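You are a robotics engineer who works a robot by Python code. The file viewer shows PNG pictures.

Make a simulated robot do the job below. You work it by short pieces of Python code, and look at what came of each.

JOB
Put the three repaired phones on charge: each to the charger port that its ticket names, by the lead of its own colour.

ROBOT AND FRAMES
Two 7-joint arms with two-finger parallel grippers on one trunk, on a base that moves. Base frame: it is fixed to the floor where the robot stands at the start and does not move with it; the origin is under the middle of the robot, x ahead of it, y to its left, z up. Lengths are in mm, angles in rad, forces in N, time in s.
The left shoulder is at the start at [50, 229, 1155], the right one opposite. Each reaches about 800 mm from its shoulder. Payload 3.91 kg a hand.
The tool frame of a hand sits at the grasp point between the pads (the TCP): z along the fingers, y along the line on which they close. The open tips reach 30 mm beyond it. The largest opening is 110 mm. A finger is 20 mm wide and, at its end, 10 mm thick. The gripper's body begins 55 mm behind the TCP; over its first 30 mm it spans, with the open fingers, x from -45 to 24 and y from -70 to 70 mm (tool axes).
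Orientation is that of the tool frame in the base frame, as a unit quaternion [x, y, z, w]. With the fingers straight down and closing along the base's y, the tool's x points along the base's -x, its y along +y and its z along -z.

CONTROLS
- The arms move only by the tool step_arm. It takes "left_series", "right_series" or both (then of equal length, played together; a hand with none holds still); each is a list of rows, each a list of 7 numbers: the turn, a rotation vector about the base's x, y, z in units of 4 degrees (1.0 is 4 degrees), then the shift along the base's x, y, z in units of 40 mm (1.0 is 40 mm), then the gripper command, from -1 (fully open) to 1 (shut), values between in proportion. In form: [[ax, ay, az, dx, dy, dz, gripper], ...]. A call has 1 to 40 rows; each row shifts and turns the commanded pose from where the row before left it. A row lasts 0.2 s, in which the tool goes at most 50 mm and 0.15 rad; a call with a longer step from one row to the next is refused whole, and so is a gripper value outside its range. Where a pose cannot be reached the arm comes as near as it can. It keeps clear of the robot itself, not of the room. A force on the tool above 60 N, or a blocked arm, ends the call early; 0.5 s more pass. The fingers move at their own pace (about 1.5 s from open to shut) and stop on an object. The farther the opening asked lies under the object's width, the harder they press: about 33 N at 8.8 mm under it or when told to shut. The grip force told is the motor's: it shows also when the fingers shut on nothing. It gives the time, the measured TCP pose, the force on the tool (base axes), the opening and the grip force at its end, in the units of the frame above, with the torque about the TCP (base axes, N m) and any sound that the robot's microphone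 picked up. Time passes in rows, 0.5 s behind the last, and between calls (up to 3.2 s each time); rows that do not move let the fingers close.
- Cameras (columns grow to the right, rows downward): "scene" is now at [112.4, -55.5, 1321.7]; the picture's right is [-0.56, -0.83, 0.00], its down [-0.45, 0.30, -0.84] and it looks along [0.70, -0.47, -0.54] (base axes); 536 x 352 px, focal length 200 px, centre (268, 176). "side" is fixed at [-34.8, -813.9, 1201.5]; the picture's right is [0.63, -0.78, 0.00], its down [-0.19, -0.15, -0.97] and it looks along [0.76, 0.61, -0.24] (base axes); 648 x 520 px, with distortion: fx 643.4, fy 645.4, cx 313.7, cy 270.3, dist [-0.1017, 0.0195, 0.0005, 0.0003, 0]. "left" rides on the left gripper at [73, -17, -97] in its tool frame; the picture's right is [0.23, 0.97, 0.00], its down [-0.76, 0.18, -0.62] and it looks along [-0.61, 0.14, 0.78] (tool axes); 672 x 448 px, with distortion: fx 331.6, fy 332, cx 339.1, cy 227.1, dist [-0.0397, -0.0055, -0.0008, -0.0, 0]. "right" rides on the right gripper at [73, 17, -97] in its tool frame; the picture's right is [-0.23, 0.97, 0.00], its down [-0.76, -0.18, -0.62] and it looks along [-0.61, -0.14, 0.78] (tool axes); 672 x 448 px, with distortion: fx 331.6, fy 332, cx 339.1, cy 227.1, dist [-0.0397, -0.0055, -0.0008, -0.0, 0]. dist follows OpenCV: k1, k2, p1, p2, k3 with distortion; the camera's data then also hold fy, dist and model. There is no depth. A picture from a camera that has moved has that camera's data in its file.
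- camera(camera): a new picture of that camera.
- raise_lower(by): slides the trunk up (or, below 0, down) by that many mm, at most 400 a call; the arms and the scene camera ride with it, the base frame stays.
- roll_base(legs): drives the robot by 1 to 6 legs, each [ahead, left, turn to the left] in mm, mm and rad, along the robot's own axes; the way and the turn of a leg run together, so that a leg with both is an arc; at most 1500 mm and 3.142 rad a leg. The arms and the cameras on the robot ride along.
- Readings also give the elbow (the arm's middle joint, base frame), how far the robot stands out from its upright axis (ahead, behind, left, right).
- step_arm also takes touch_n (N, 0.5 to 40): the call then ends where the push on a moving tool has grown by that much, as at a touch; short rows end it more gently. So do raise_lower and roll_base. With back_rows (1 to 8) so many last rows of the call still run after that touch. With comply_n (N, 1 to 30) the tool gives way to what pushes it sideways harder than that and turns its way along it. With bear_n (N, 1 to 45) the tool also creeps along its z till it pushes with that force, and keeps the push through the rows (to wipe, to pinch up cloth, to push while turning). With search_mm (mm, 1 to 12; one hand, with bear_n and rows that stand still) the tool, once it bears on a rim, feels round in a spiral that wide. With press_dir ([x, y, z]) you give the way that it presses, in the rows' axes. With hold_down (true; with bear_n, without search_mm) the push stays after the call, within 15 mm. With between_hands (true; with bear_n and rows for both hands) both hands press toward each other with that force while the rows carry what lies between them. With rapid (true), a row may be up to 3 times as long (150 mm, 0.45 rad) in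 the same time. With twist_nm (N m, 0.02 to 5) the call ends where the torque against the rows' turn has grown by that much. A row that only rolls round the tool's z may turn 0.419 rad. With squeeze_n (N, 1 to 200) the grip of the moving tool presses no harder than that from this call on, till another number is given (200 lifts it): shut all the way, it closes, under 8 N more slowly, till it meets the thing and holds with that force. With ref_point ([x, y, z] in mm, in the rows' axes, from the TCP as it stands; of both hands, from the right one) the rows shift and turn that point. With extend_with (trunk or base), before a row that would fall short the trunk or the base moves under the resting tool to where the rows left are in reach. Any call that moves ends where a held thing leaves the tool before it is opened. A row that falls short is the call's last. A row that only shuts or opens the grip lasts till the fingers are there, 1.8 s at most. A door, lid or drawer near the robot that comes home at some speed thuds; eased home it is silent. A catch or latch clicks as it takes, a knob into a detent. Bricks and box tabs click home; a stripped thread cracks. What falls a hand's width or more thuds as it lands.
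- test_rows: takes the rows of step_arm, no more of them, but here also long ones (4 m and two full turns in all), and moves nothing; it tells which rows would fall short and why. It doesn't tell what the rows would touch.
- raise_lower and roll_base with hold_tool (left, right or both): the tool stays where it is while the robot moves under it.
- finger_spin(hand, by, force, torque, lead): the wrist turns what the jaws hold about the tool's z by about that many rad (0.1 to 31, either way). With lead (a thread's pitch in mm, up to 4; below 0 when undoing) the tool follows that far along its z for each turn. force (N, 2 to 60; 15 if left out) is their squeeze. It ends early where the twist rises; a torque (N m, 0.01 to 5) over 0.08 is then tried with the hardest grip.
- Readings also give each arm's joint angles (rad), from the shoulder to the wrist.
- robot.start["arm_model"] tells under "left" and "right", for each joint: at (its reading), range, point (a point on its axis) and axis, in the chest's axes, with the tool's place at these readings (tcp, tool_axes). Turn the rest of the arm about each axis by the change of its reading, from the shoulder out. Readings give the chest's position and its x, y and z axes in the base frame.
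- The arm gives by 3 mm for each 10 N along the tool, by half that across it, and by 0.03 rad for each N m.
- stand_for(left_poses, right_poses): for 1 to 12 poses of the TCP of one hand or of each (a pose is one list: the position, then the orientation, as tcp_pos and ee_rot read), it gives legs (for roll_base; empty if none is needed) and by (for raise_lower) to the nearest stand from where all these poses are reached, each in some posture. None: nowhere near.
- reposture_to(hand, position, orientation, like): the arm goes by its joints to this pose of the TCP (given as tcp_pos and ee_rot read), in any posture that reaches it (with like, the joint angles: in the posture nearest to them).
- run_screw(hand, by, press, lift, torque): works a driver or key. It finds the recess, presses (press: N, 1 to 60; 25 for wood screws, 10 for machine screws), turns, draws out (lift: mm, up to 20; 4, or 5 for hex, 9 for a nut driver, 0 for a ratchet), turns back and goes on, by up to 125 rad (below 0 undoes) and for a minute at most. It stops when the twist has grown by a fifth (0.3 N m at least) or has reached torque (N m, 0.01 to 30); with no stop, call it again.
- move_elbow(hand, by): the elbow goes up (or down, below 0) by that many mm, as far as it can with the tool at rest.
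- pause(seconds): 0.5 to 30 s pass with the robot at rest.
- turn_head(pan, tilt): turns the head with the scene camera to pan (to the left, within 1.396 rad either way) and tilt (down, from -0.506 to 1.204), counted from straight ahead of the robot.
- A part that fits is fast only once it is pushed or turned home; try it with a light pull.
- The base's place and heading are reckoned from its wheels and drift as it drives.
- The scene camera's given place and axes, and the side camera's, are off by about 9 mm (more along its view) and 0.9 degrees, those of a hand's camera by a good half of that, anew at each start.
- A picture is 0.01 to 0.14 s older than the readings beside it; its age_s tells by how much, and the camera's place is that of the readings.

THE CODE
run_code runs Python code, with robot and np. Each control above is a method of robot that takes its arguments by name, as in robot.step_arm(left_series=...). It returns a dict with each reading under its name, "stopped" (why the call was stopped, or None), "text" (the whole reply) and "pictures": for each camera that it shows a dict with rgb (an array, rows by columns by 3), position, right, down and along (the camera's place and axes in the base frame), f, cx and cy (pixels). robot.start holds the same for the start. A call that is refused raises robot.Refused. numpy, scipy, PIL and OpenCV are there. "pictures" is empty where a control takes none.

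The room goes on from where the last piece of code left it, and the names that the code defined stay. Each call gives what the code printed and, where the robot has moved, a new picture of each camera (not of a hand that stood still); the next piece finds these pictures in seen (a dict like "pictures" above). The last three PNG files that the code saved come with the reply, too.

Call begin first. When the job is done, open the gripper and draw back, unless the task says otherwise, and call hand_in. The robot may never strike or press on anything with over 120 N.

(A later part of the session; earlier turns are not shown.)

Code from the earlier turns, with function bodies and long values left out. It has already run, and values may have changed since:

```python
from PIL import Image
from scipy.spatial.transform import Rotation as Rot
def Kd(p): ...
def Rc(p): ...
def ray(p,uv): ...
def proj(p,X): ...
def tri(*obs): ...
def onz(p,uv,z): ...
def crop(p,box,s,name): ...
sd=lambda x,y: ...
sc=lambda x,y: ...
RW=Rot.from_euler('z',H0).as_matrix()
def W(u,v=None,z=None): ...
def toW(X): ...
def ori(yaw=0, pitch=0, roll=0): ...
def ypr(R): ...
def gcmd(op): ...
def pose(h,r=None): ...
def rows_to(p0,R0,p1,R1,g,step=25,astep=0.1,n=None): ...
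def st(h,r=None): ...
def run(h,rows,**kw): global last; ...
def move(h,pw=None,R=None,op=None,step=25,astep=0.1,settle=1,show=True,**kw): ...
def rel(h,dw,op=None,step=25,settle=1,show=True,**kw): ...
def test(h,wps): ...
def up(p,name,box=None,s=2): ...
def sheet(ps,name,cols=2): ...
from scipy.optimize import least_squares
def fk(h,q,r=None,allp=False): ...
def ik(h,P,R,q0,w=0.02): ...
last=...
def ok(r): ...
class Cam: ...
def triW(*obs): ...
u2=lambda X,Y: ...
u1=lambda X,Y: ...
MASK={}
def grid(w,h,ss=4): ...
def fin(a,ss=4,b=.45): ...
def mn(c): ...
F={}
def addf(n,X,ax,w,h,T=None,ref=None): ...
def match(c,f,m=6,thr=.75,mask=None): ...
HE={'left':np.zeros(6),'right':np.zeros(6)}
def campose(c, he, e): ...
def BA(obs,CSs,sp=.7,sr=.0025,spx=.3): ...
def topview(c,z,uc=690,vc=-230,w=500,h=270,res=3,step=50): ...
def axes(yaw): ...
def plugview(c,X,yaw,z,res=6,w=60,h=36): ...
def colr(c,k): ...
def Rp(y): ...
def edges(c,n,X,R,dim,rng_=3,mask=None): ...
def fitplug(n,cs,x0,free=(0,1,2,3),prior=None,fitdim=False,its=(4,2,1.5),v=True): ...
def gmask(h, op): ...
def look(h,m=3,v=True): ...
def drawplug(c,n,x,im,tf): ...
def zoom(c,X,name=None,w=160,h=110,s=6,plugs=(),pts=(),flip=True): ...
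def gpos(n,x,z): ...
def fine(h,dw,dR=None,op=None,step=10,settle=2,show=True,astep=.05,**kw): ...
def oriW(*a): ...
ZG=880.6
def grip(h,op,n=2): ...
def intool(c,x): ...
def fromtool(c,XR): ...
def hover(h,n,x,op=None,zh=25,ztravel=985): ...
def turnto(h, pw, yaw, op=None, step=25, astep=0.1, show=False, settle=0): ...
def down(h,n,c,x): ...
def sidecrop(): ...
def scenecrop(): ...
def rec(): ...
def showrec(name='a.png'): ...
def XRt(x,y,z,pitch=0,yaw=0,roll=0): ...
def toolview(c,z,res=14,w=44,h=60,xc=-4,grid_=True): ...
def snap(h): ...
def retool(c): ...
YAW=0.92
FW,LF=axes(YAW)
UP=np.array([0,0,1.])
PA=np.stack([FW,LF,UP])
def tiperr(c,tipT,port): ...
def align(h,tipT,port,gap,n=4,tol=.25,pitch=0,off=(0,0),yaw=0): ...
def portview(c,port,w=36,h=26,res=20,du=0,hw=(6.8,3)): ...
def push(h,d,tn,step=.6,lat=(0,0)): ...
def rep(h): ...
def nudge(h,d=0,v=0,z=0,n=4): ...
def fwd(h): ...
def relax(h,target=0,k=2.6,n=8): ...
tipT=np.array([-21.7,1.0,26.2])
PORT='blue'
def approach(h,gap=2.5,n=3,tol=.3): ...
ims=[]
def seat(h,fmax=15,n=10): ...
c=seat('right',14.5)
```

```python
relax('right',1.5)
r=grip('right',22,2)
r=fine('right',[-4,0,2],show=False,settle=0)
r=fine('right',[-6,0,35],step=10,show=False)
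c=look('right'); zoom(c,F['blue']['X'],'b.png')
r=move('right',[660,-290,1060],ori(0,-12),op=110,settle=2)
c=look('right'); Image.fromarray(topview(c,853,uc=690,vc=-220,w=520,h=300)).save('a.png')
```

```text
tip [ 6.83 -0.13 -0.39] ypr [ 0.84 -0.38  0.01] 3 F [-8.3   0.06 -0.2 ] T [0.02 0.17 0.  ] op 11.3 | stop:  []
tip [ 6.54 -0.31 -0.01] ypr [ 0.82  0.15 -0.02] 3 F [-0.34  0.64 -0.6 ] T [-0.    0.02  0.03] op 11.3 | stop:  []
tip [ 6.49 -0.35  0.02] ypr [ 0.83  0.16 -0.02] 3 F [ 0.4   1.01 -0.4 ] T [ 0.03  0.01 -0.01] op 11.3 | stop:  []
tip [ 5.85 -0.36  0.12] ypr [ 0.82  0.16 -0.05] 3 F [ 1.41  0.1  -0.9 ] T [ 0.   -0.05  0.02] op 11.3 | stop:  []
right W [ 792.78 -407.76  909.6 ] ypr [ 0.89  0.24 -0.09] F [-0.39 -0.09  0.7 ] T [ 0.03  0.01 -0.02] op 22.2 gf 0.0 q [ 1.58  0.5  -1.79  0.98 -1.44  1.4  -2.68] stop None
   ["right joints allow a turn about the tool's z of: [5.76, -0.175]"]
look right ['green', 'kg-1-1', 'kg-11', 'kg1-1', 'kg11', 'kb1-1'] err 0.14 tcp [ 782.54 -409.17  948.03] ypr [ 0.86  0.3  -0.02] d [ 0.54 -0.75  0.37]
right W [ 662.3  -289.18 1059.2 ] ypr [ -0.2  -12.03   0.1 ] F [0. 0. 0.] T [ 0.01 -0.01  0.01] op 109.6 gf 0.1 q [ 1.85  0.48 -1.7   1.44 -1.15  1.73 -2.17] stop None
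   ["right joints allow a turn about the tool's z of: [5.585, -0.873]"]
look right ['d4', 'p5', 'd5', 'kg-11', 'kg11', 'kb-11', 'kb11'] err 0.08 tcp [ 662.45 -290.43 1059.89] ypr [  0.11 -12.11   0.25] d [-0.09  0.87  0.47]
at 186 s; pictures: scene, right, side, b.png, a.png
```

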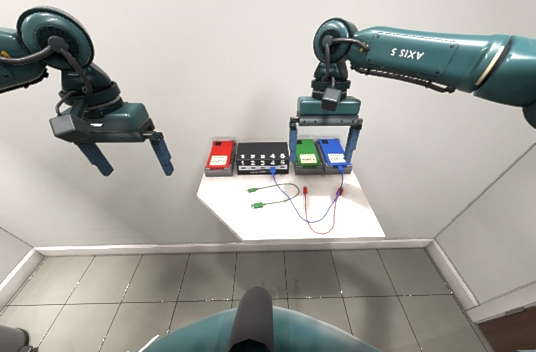

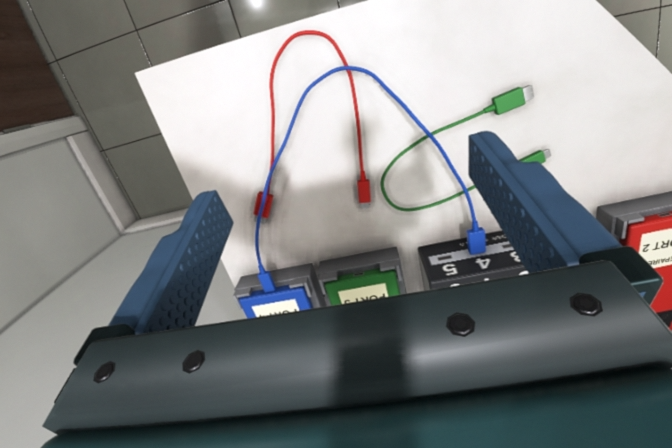

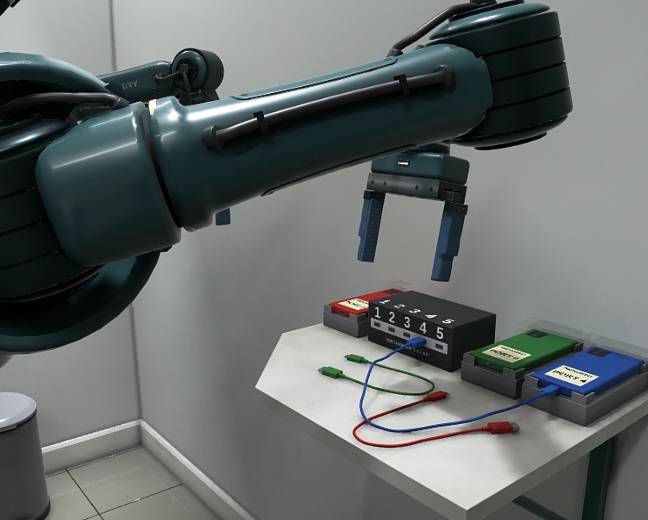

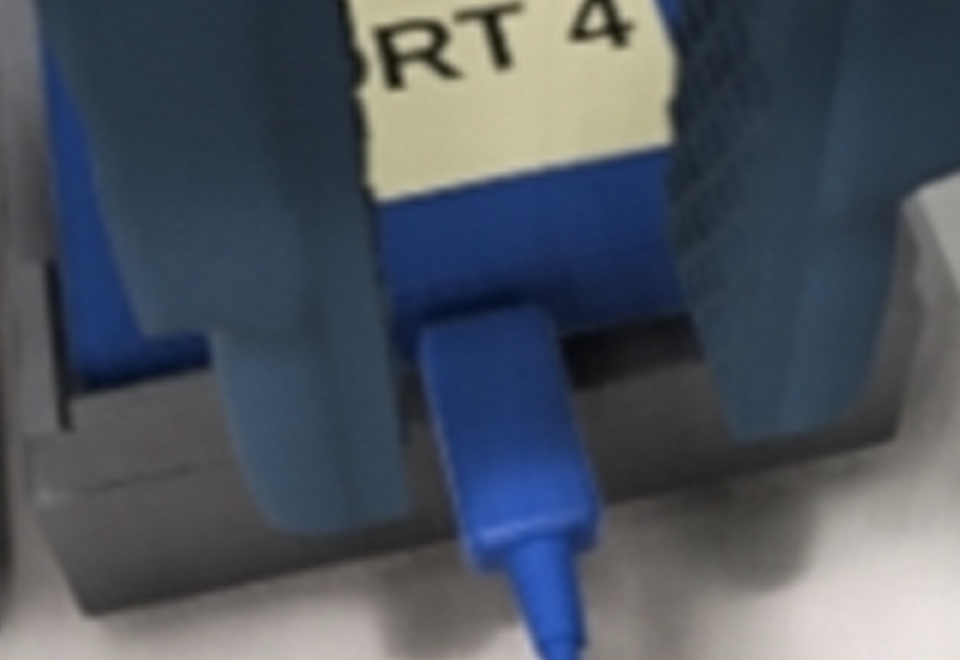

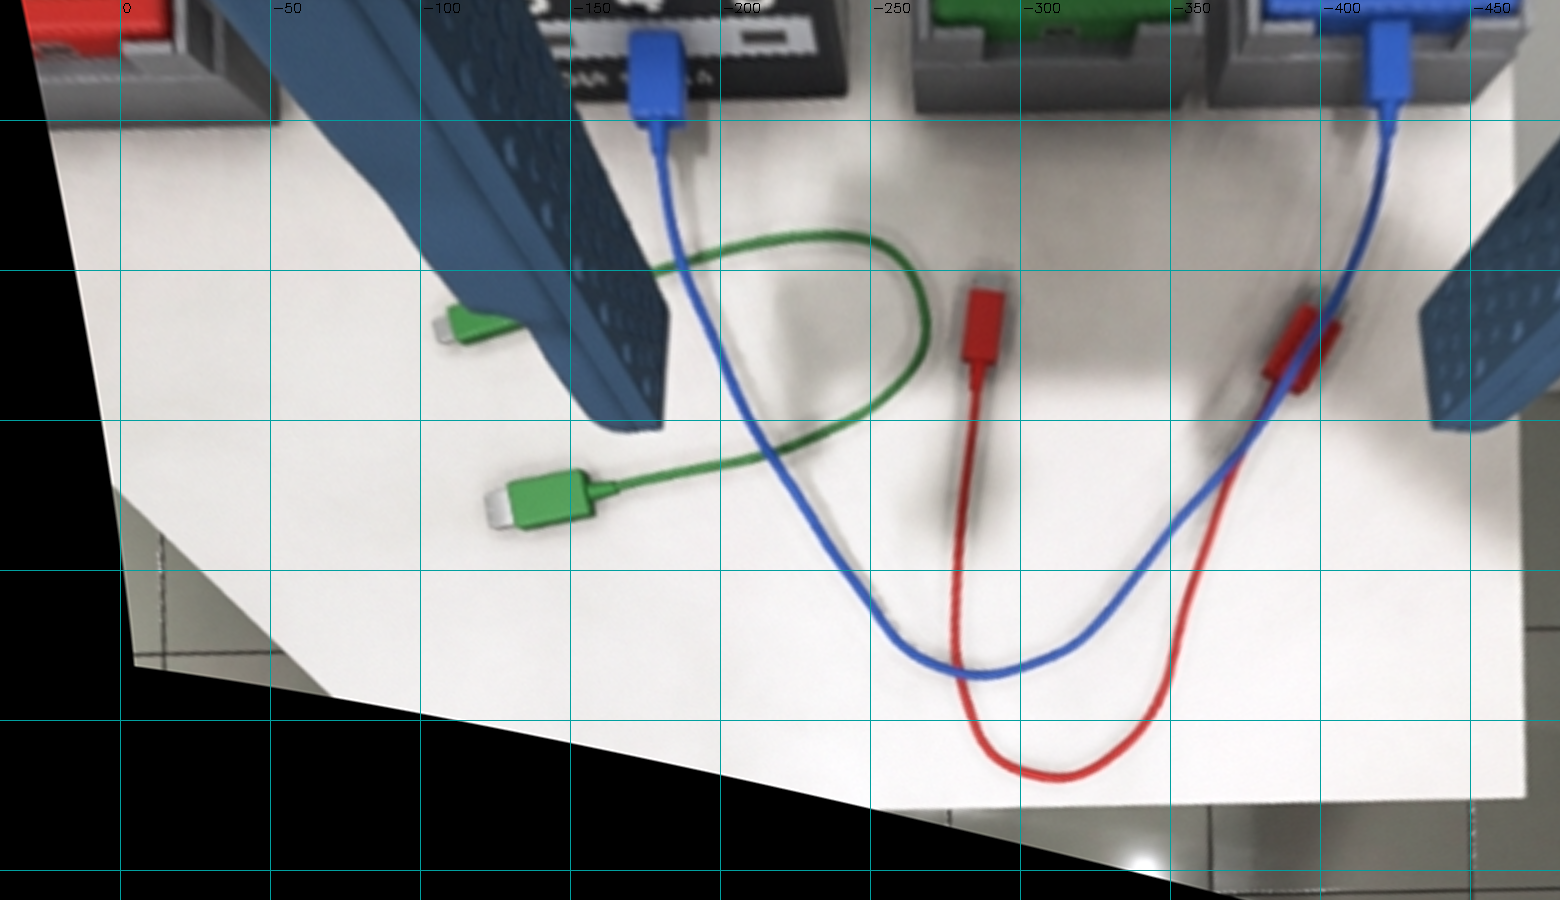

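```python
r=move('right',[600,-420,1080],ori(0,0),show=False)
last=robot.roll_base(legs=[[55,-30,0]]); print(last['robot x, y, heading'],last['stopped'])
NEW=[]
def regview(h):
    p=snap(h); c=Cam(p); c.e=np.zeros(6); c.R,c.C=campose(c,HE[h],c.e); c.mask=MASK[h]
    c.ob=[(n,a[0],a[2]) for n,f in F.items() for a in [match(c,f,7,.88 if n[0]=='k' else .8)] if a]
    print(h,len(c.ob),np.median([o[2] for o in c.ob],0) if c.ob else None); NEW.append(c); return c
r=move('right',[730,-330,1000],ori(0,5),settle=2,show=False); regview('right')
r=move('right',[720,-250,1000],ori(10,8),settle=2,show=False); regview('right')
r=move('right',[620,-440,1080],ori(0,0),settle=2,show=False); regview('right')
r=move('left',[720,-70,1000],ori(0,5),settle=2,show=False); regview('left')
r=move('left',[740,-60,950],ori(0,20),settle=2,show=False); regview('left')
r=move('left',[720,-200,1010],ori(0,0),settle=2); regview('left')
```

```text
[190.7, -247.0, -0.231] None
right 12 [-0.09 -0.19  0.  ]
right 13 [1.76 0.83 0.  ]
right 11 [-2.12 -1.37  0.  ]
left 13 [0.04 0.32 0.  ]
left 9 [0.   0.34 0.21]
left W [ 721.6  -201.41 1012.1 ] ypr [0.09 0.21 0.14] F [ 0.6  -0.37  0.5 ] T [ 0.01 -0.03 -0.01] op 109.8 gf 0.0 q [ 1.71  0.2  -1.61  1.41 -1.44  1.58 -1.93] stop None
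   ["left joints allow a turn about the tool's z of: [1.047, -5.061]"]
left 16 [-1.2   0.07  0.  ]
at 200 s; pictures: scene, right, left, side
```

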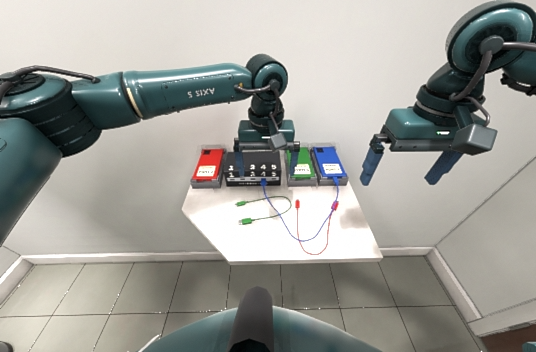

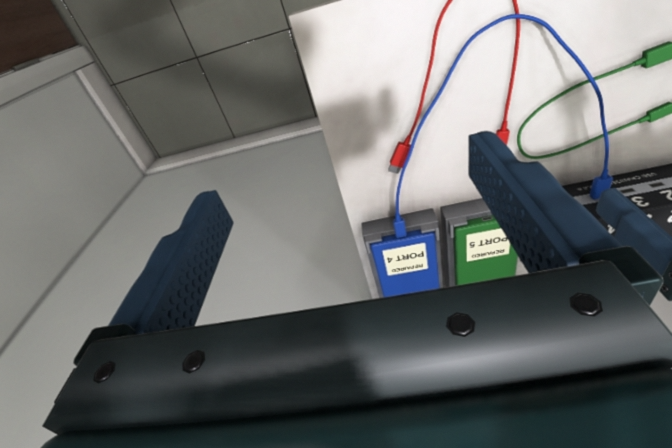

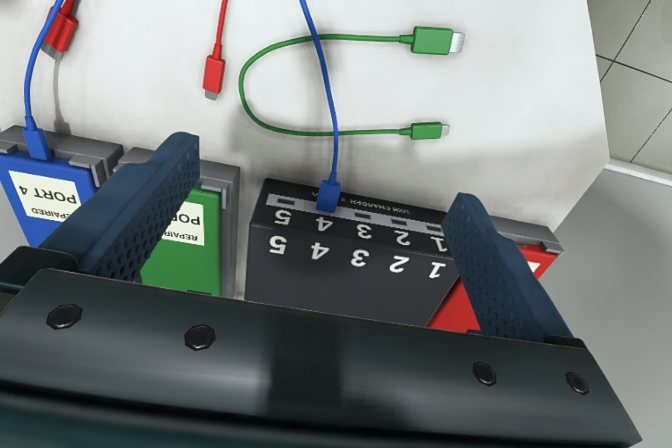

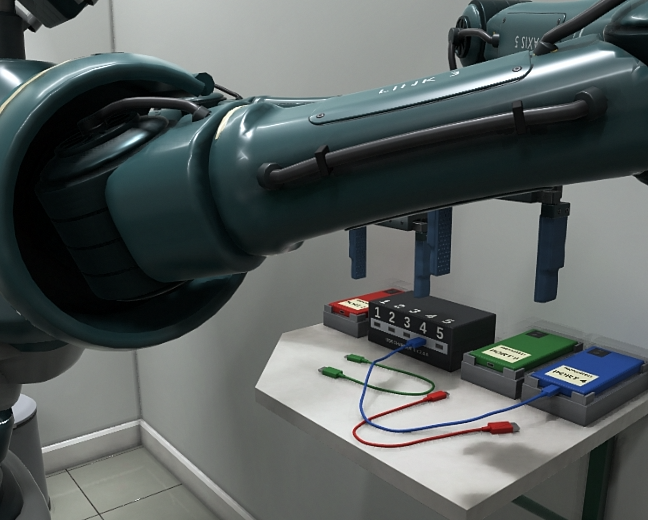

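```python
def register(cs):
    global YAW,FW,LF,PA
    cen=np.array([810,-210,885.])
    def T(x,P): return (P-cen)@Rot.from_euler('z',x[2]).as_matrix().T+cen+[x[0],x[1],0]
    def f(x):
        res=[]
        for k,c in enumerate(cs):
            e=x[3+6*k:9+6*k];R_,C_=campose(c,HE[c.name],e)
            d=(c.proj(T(x,np.array([F[o[0]]['X'] for o in c.ob])),R_,C_)-np.array([o[1] for o in c.ob])).ravel()/.25
            res+=[np.sign(d)*np.sqrt(4*np.log1p(d*d/4)),e[:3]/.002,e[3:]/.6]
        return np.concatenate(res)
    x=least_squares(f,np.zeros(3+6*len(cs)),x_scale='jac').x; print('shift',x[:2],np.degrees(x[2]))
    for n in F: F[n]['X']=T(x,F[n]['X'])
    for k,c in enumerate(cs): c.e=x[3+6*k:9+6*k]; c.R,c.C=campose(c,HE[c.name],c.e)
    YAW+=np.degrees(x[2]); FW,LF=axes(YAW); PA=np.stack([FW,LF,UP])
register(NEW)
for c in NEW:
    a=match(c,F['red'],2,.6); print(c.name,a)
print({n:F[n]['X'] for n in ['red','p2','p5','green']},YAW)
print(PA@(F['red']['X']-(F['kr-11']['X']+F['kr11']['X'])/2),PA@(F['green']['X']-(F['kg-11']['X']+F['kg11']['X'])/2),PA@(F['blue']['X']-(F['kb-11']['X']+F['kb11']['X'])/2))
xr=fitplug('rC',[NEW[0],NEW[1],NEW[5]],[731,-288,854.5,-3,0,0],free=range(6),its=(5,3,2))
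test('left',[(gpos('rC',xr,985),ori(-3)),(gpos('rC',xr,880),ori(-3)),([770,-280,1050],ori(0)),([770,40,1000],ori(0)),([786,-9,911],ori(1))])
Image.fromarray(np.hstack([portview(NEW[4],'red'),portview(NEW[3],'red')])).save('a.png')
```

```text
shift [-0.34  0.09] -0.042406359337244945
right None
right None
right None
left (array([387.04, 213.97]), np.float32(0.7760885), array([ 0.  , -0.06, -0.04]))
left (array([398.67, 202.45]), np.float32(0.9355629), array([ 0.  ,  0.04, -0.02]))
left None
{'red': array([802.2 ,  -8.11, 884.74]), 'p2': array([ 804.03, -124.78,  884.75]), 'p5': array([ 805.43, -220.49,  884.85]), 'green': array([ 806.81, -309.18,  885.  ])} 0.8775936406627551
[-12.24  -0.2   -6.82] [-12.32   0.02  -6.77] [-12.09   0.    -6.88]
rC [ 729.67 -287.28  855.13   -7.39   -4.31   -1.32   23.2    11.6     6.8 ] views 3 pts 156 rms 0.22
every row is in reach
at 200 s; pictures: scene, side, a.png
```

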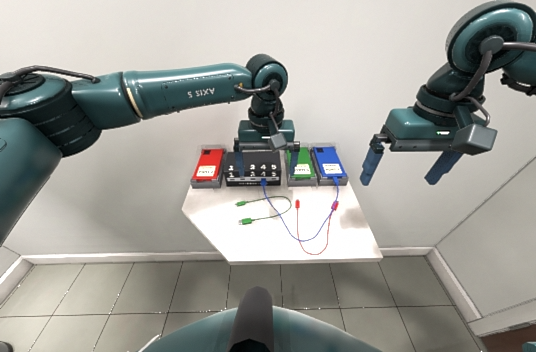

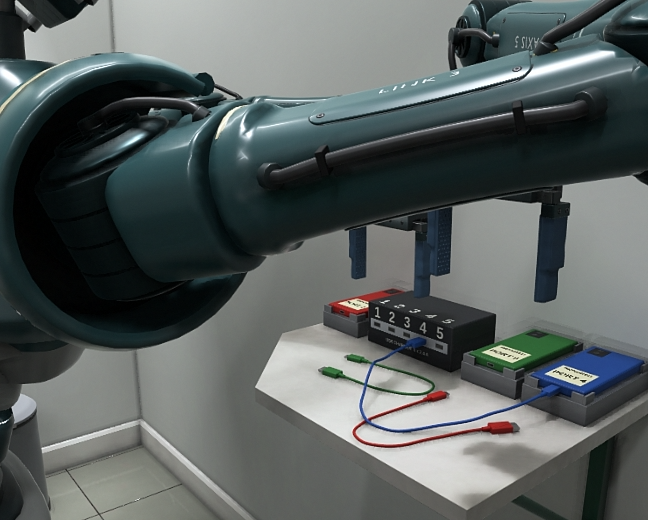

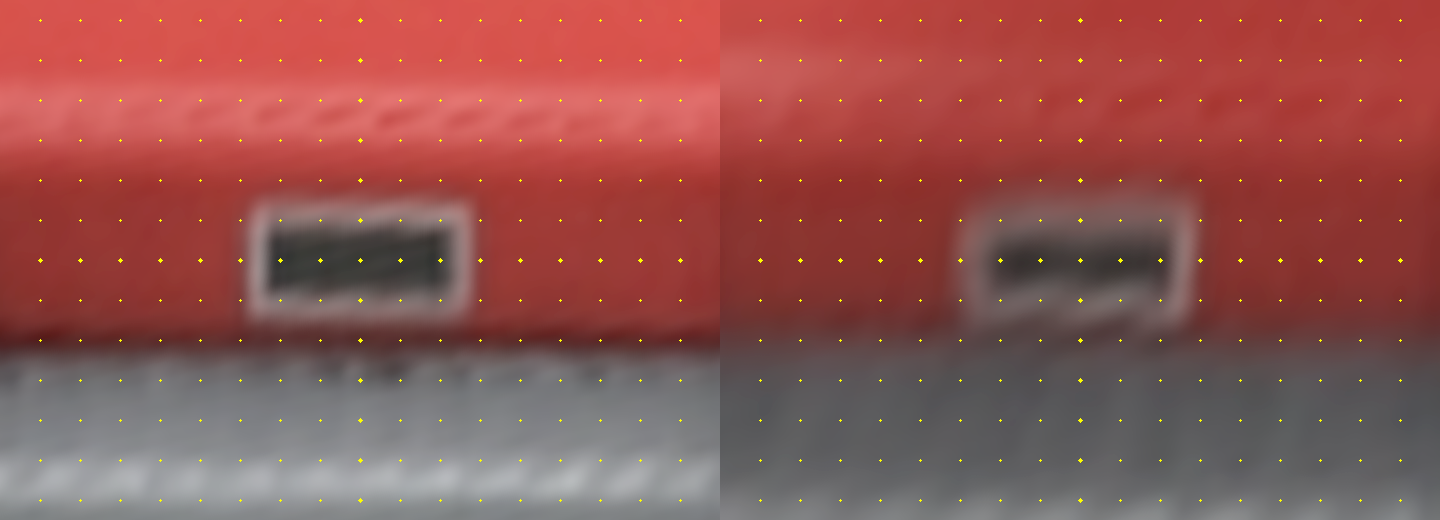

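```python
r=move('right',[560,-480,1080],ori(0,0),show=False)
c,x=hover('left','rC',xr,op=19,zh=18)
x6=fitplug('rC',[c,NEW[0],NEW[1],NEW[5]],x[:6],free=range(6),its=(2,1.5))
Image.fromarray(np.hstack([zoom(c,x[:3],plugs=[('rC',x)]),topview(c,853,uc=730,vc=-287,w=110,h=110,res=6,step=10)])).save('a.png')
```

```text
look left ['x1'] err 0.03 tcp [ 726.52 -286.11  898.39] ypr [-7.49  0.08 -0.09] d [ 0.3  -0.12  0.2 ]
rC [ 729.81 -286.81  854.5    -6.46    0.      0.     23.2    11.6     6.8 ] views 1 pts 52 rms 0.15
rC [ 729.38 -287.13  855.69   -7.49   -3.75   -3.08   23.2    11.6     6.8 ] views 4 pts 203 rms 0.29
at 203 s; pictures: scene, right, left, side, a.png
```

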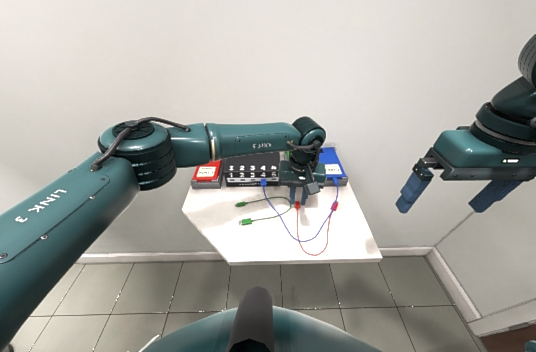

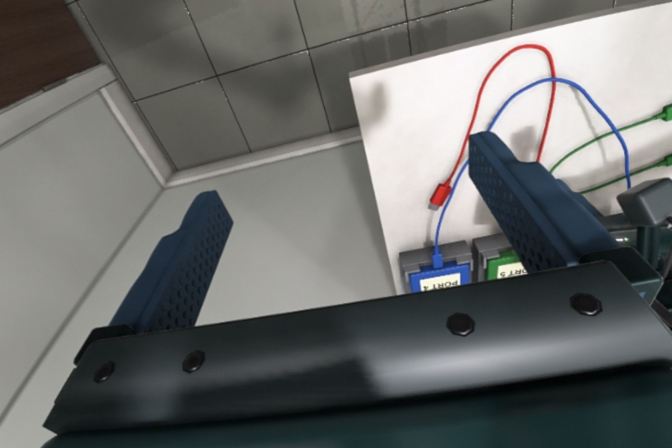

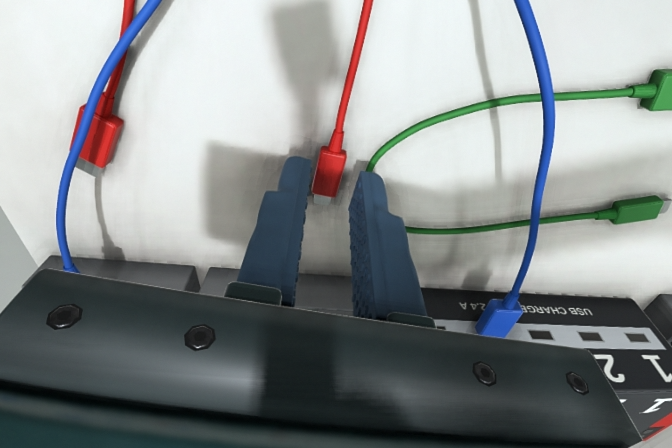

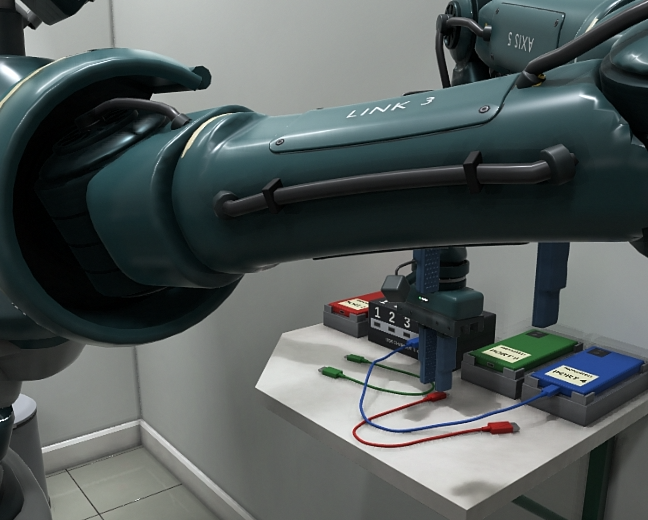

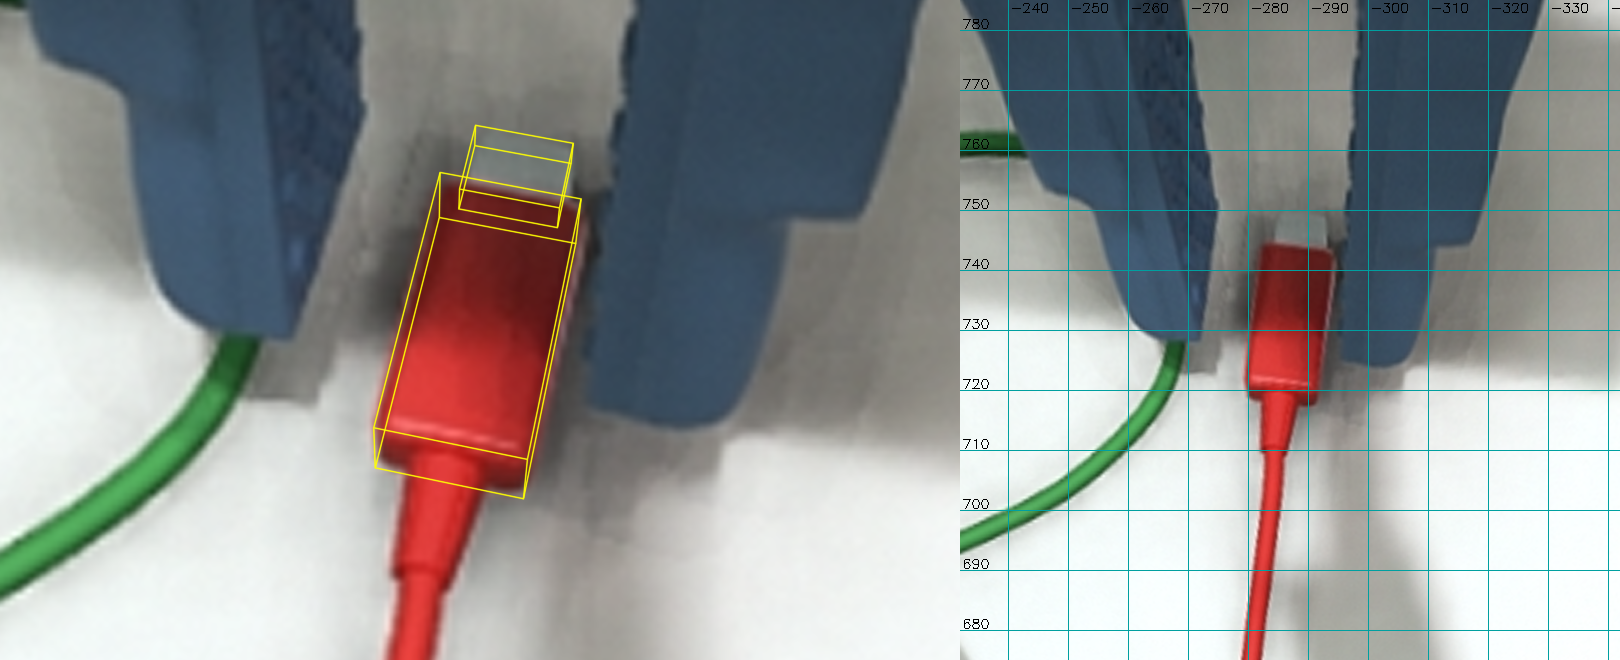

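```python
xo=x.copy(); xo[:3]+=axes(x[3])[1]*-2.0; xo[3]=-7
fine('left',gpos('rC',xo,ZG+9)-c.t,oriW(xo[3])@c.Rt.T,show=False)
c=look('left'); x=fitplug('rC',[c],x[:6],free=(0,1,3)); print(intool(c,x)[0])
Image.fromarray(toolview(c,22.6+9)).save('a.png')
```

```text
look left [] err None tcp [ 724.51 -287.39  889.25] ypr [-6.97  0.03 -0.13] d [0. 0. 0.]
rC [ 728.74 -286.61  854.5    -7.55    0.      0.     23.2    11.6     6.8 ] views 1 pts 74 rms 0.3
[-4.07  1.36 34.75]
at 204 s; pictures: scene, left, side, a.png
```

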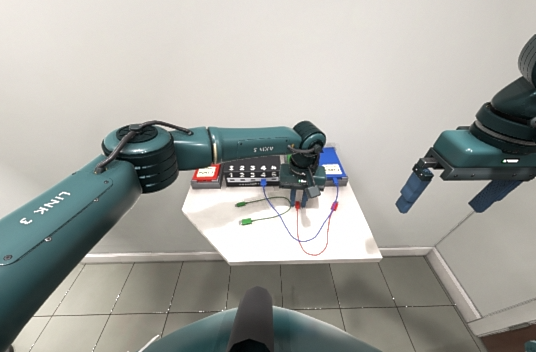

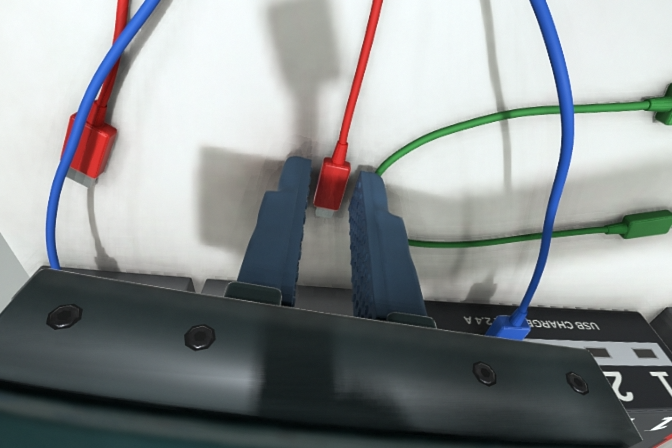

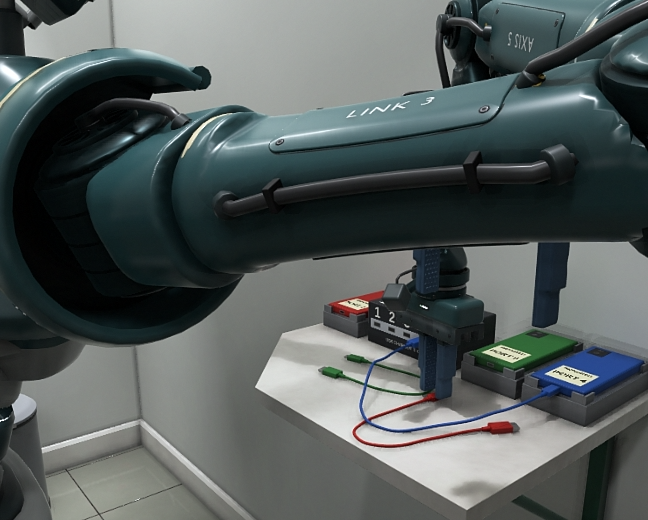

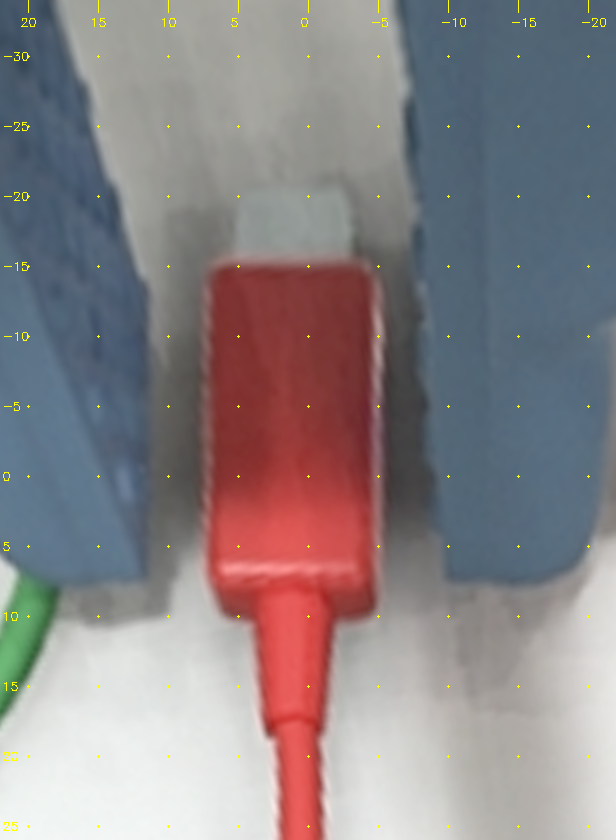

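```python
fine('left',axes(-7)[1]*-2.0+[0,0,-2],show=False)
r=fine('left',[0,0,-11],step=.6,settle=0,touch_n=2.5)
c0=look('left')
r=grip('left',0,3)
r=fine('left',[0,0,25])
c2=look('left')
Image.fromarray(np.hstack([toolview(c0,22.6),toolview(c2,22.6)])).save('a.png')
```

```text
left W [ 725.48 -291.57  880.1 ] ypr [-6.97 -0.11 -0.02] F [-0.81 -0.5   0.  ] T [ 0.01  0.02 -0.04] op 19.2 gf 0.0 q [ 1.49 -0.12 -1.75  1.07 -1.56  1.38 -2.08] stop stopped in row 16 (left hand): the force on the tool changed by as much as was asked; the commanded pose now lies on the row's line, as far along as the tool got
   ["left joints allow a turn about the tool's z of: [0.873, -5.061]", "stopped in row 16 (left hand): the force on the tool changed by as much as was asked; the commanded pose now lies on the row's line, as far along as the tool got"]
look left [] err None tcp [ 726.07 -291.07  880.45] ypr [-7.01  0.05 -0.17] d [0. 0. 0.]
left W [ 725.58 -291.54  880.1 ] ypr [-6.97 -0.11 -0.02] F [ 1.27 -0.63  0.1 ] T [ 0.02 -0.01  0.  ] op 11.1 gf 33.1 q [ 1.49 -0.12 -1.75  1.07 -1.56  1.38 -2.08] stop None
   ["left joints allow a turn about the tool's z of: [0.873, -5.061]"]
left W [ 724.04 -289.33  905.2 ] ypr [-6.97 -0.11 -0.02] F [-0.43 -0.82 -0.3 ] T [-0.02  0.01 -0.05] op 11.1 gf 32.8 q [ 1.53 -0.1  -1.72  1.09 -1.54  1.42 -2.07] stop None
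   ["left joints allow a turn about the tool's z of: [0.873, -5.061]"]
look left ['x1'] err 0.05 tcp [ 724.38 -290.5   905.95] ypr [-7.07  0.06 -0.08] d [0.39 0.14 0.62]
at 211 s; pictures: scene, left, side, a.png
```

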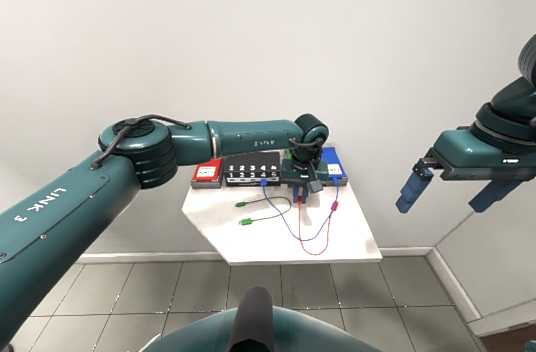

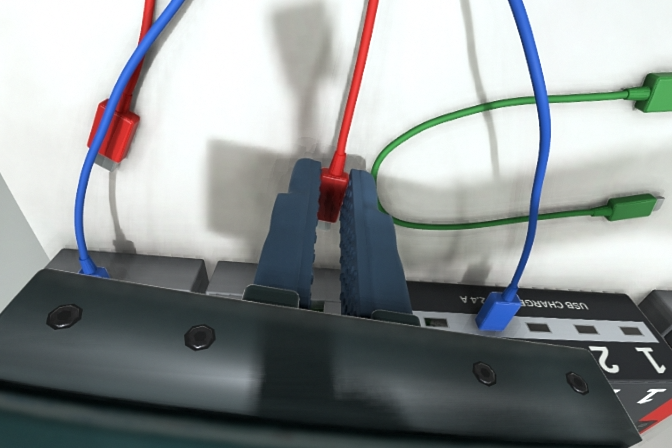

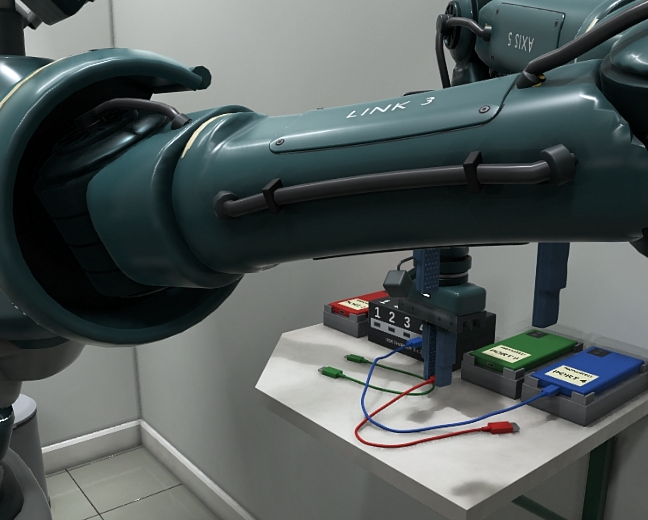

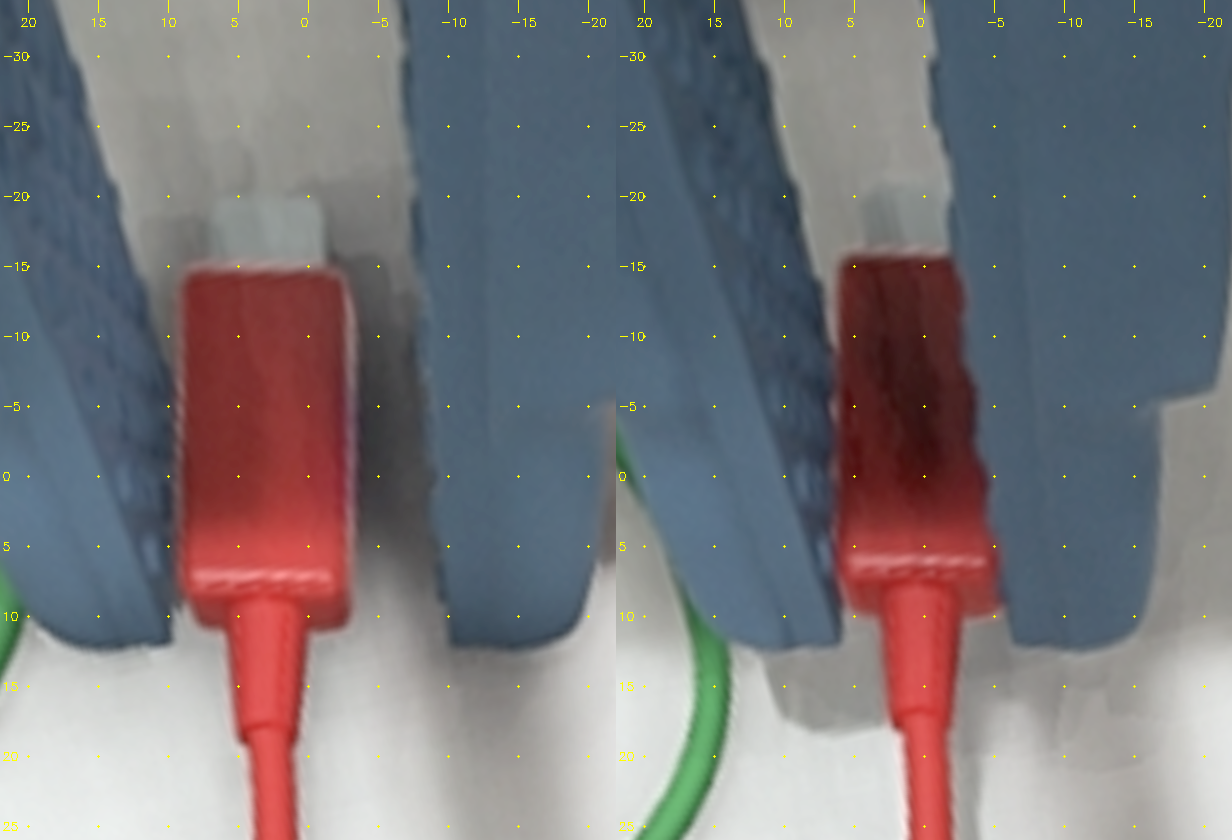

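```python
turnto('left',[760,-285,970],-3,step=10,settle=1); rec()
turnto('left',[765,-270,1040],0,step=10,settle=1,show=True); rec()
turnto('left',[765,-240,1090],10,step=10,settle=1,show=True); rec()
showrec()
c=look('right'); Image.fromarray(topview(c,853,uc=690,vc=-320,w=320,h=300)).save('b.png')
```

```text
left W [ 763.42 -270.14 1037.7 ] ypr [-0.38 -0.    0.  ] F [0.  0.  0.4] T [0.   0.04 0.03] op 11.1 gf 33.2 q [ 1.74 -0.12 -1.59  0.92 -1.42  1.64 -2.12] stop None
   ["left joints allow a turn about the tool's z of: [0.873, -5.236]"]
left W [ 765.79 -241.46 1090.3 ] ypr [ 9.97  0.12 -0.11] F [ 0.07 -0.29 -0.6 ] T [-0.02 -0.01  0.04] op 11.1 gf 32.9 q [ 1.82 -0.04 -1.55  0.95 -1.38  1.72 -1.96] stop None
   ["left joints allow a turn about the tool's z of: [1.047, -5.061]"]
look right ['kg11', 'kb-11', 'kb11'] err 0.18 tcp [ 561.11 -478.5  1080.55] ypr [-0.03  0.1  -0.04] d [ 0.23 -0.14  0.1 ]
at 218 s; pictures: scene, left, side, a.png, b.png
```

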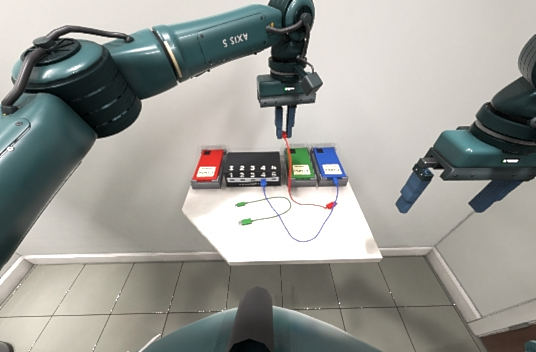

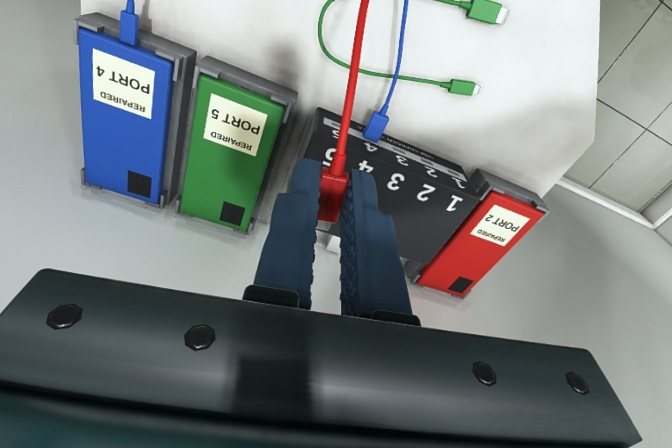

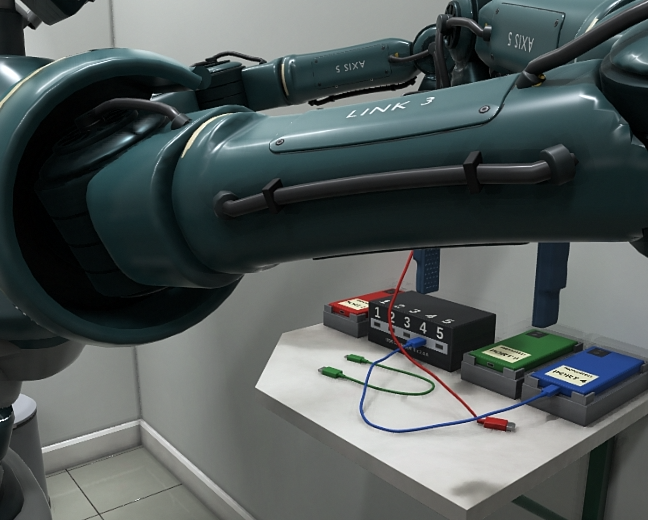

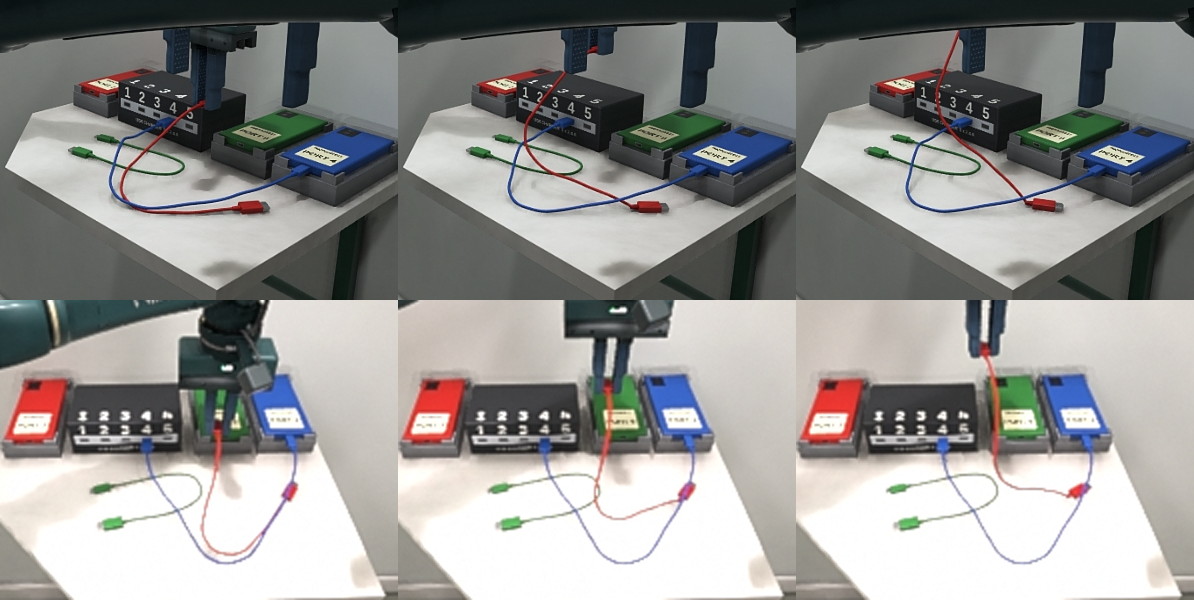

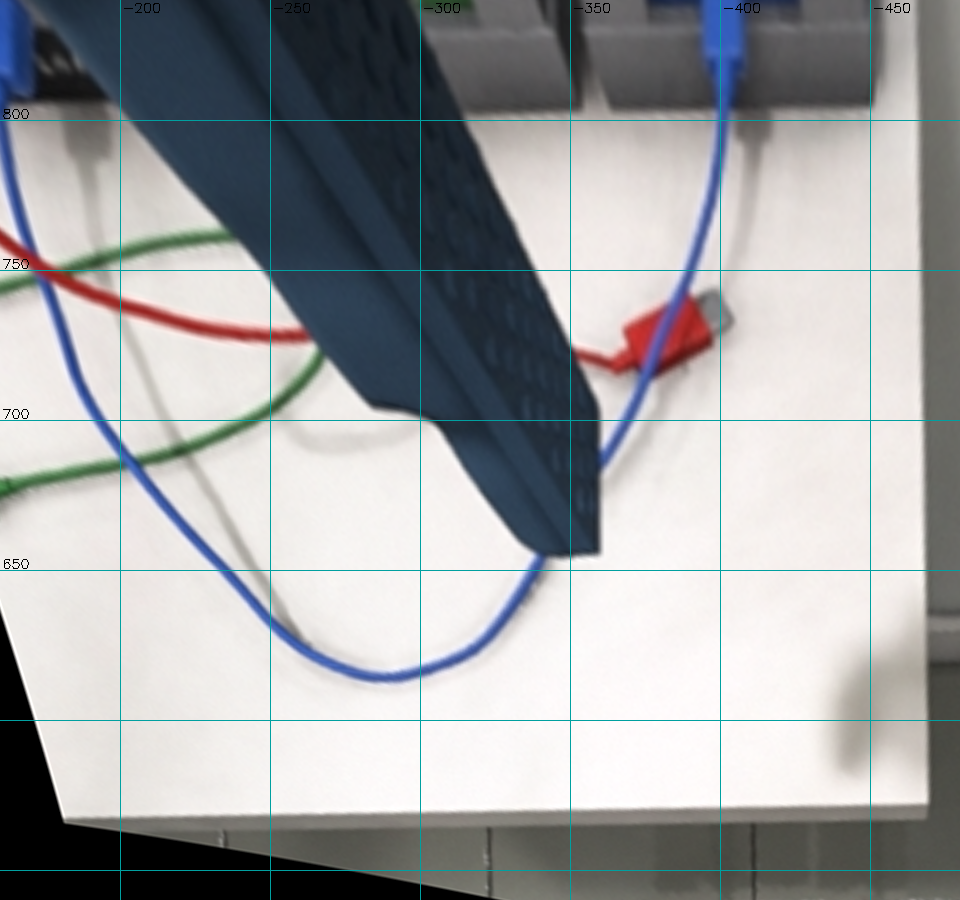

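```python
turnto('left',[750,-130,1020],15,step=10,settle=1); rec()
turnto('left',[745,-50,970],15,step=8,settle=1,show=True); rec()
turnto('left',[750,-5,940],10,step=6,settle=1,show=True); rec()
showrec()
r=move('right',[620,-330,1060],ori(0,-5),settle=2,show=False)
c=look('right'); Image.fromarray(topview(c,853,uc=690,vc=-220,w=520,h=300)).save('b.png')
```

```text
left W [744.79 -49.64 969.7 ] ypr [14.78  0.    0.23] F [-0.43  0.1  -0.8 ] T [-0.02 -0.01 -0.03] op 11.1 gf 33.0 q [ 1.65  0.59 -1.67  1.57 -1.5   1.51 -1.91] stop None
   ["left joints allow a turn about the tool's z of: [1.047, -4.887]"]
left W [750.18  -5.58 938.7 ] ypr [10.2  -0.11 -0.  ] F [-0.55  0.59 -0.8 ] T [-0.02 -0.   -0.01] op 11.1 gf 32.9 q [ 1.6   0.68 -1.69  1.57 -1.55  1.47 -2.08] stop None
   ["left joints allow a turn about the tool's z of: [0.873, -5.061]"]
look right ['p5', 'd5', 'kr11', 'kg-11', 'kg11', 'kb-11', 'kb11'] err 0.16 tcp [ 620.77 -330.34 1059.67] ypr [-0.05 -4.81 -0.03] d [ 0.47  0.11 -0.33]
at 229 s; pictures: scene, right, left, side, a.png, b.png
```

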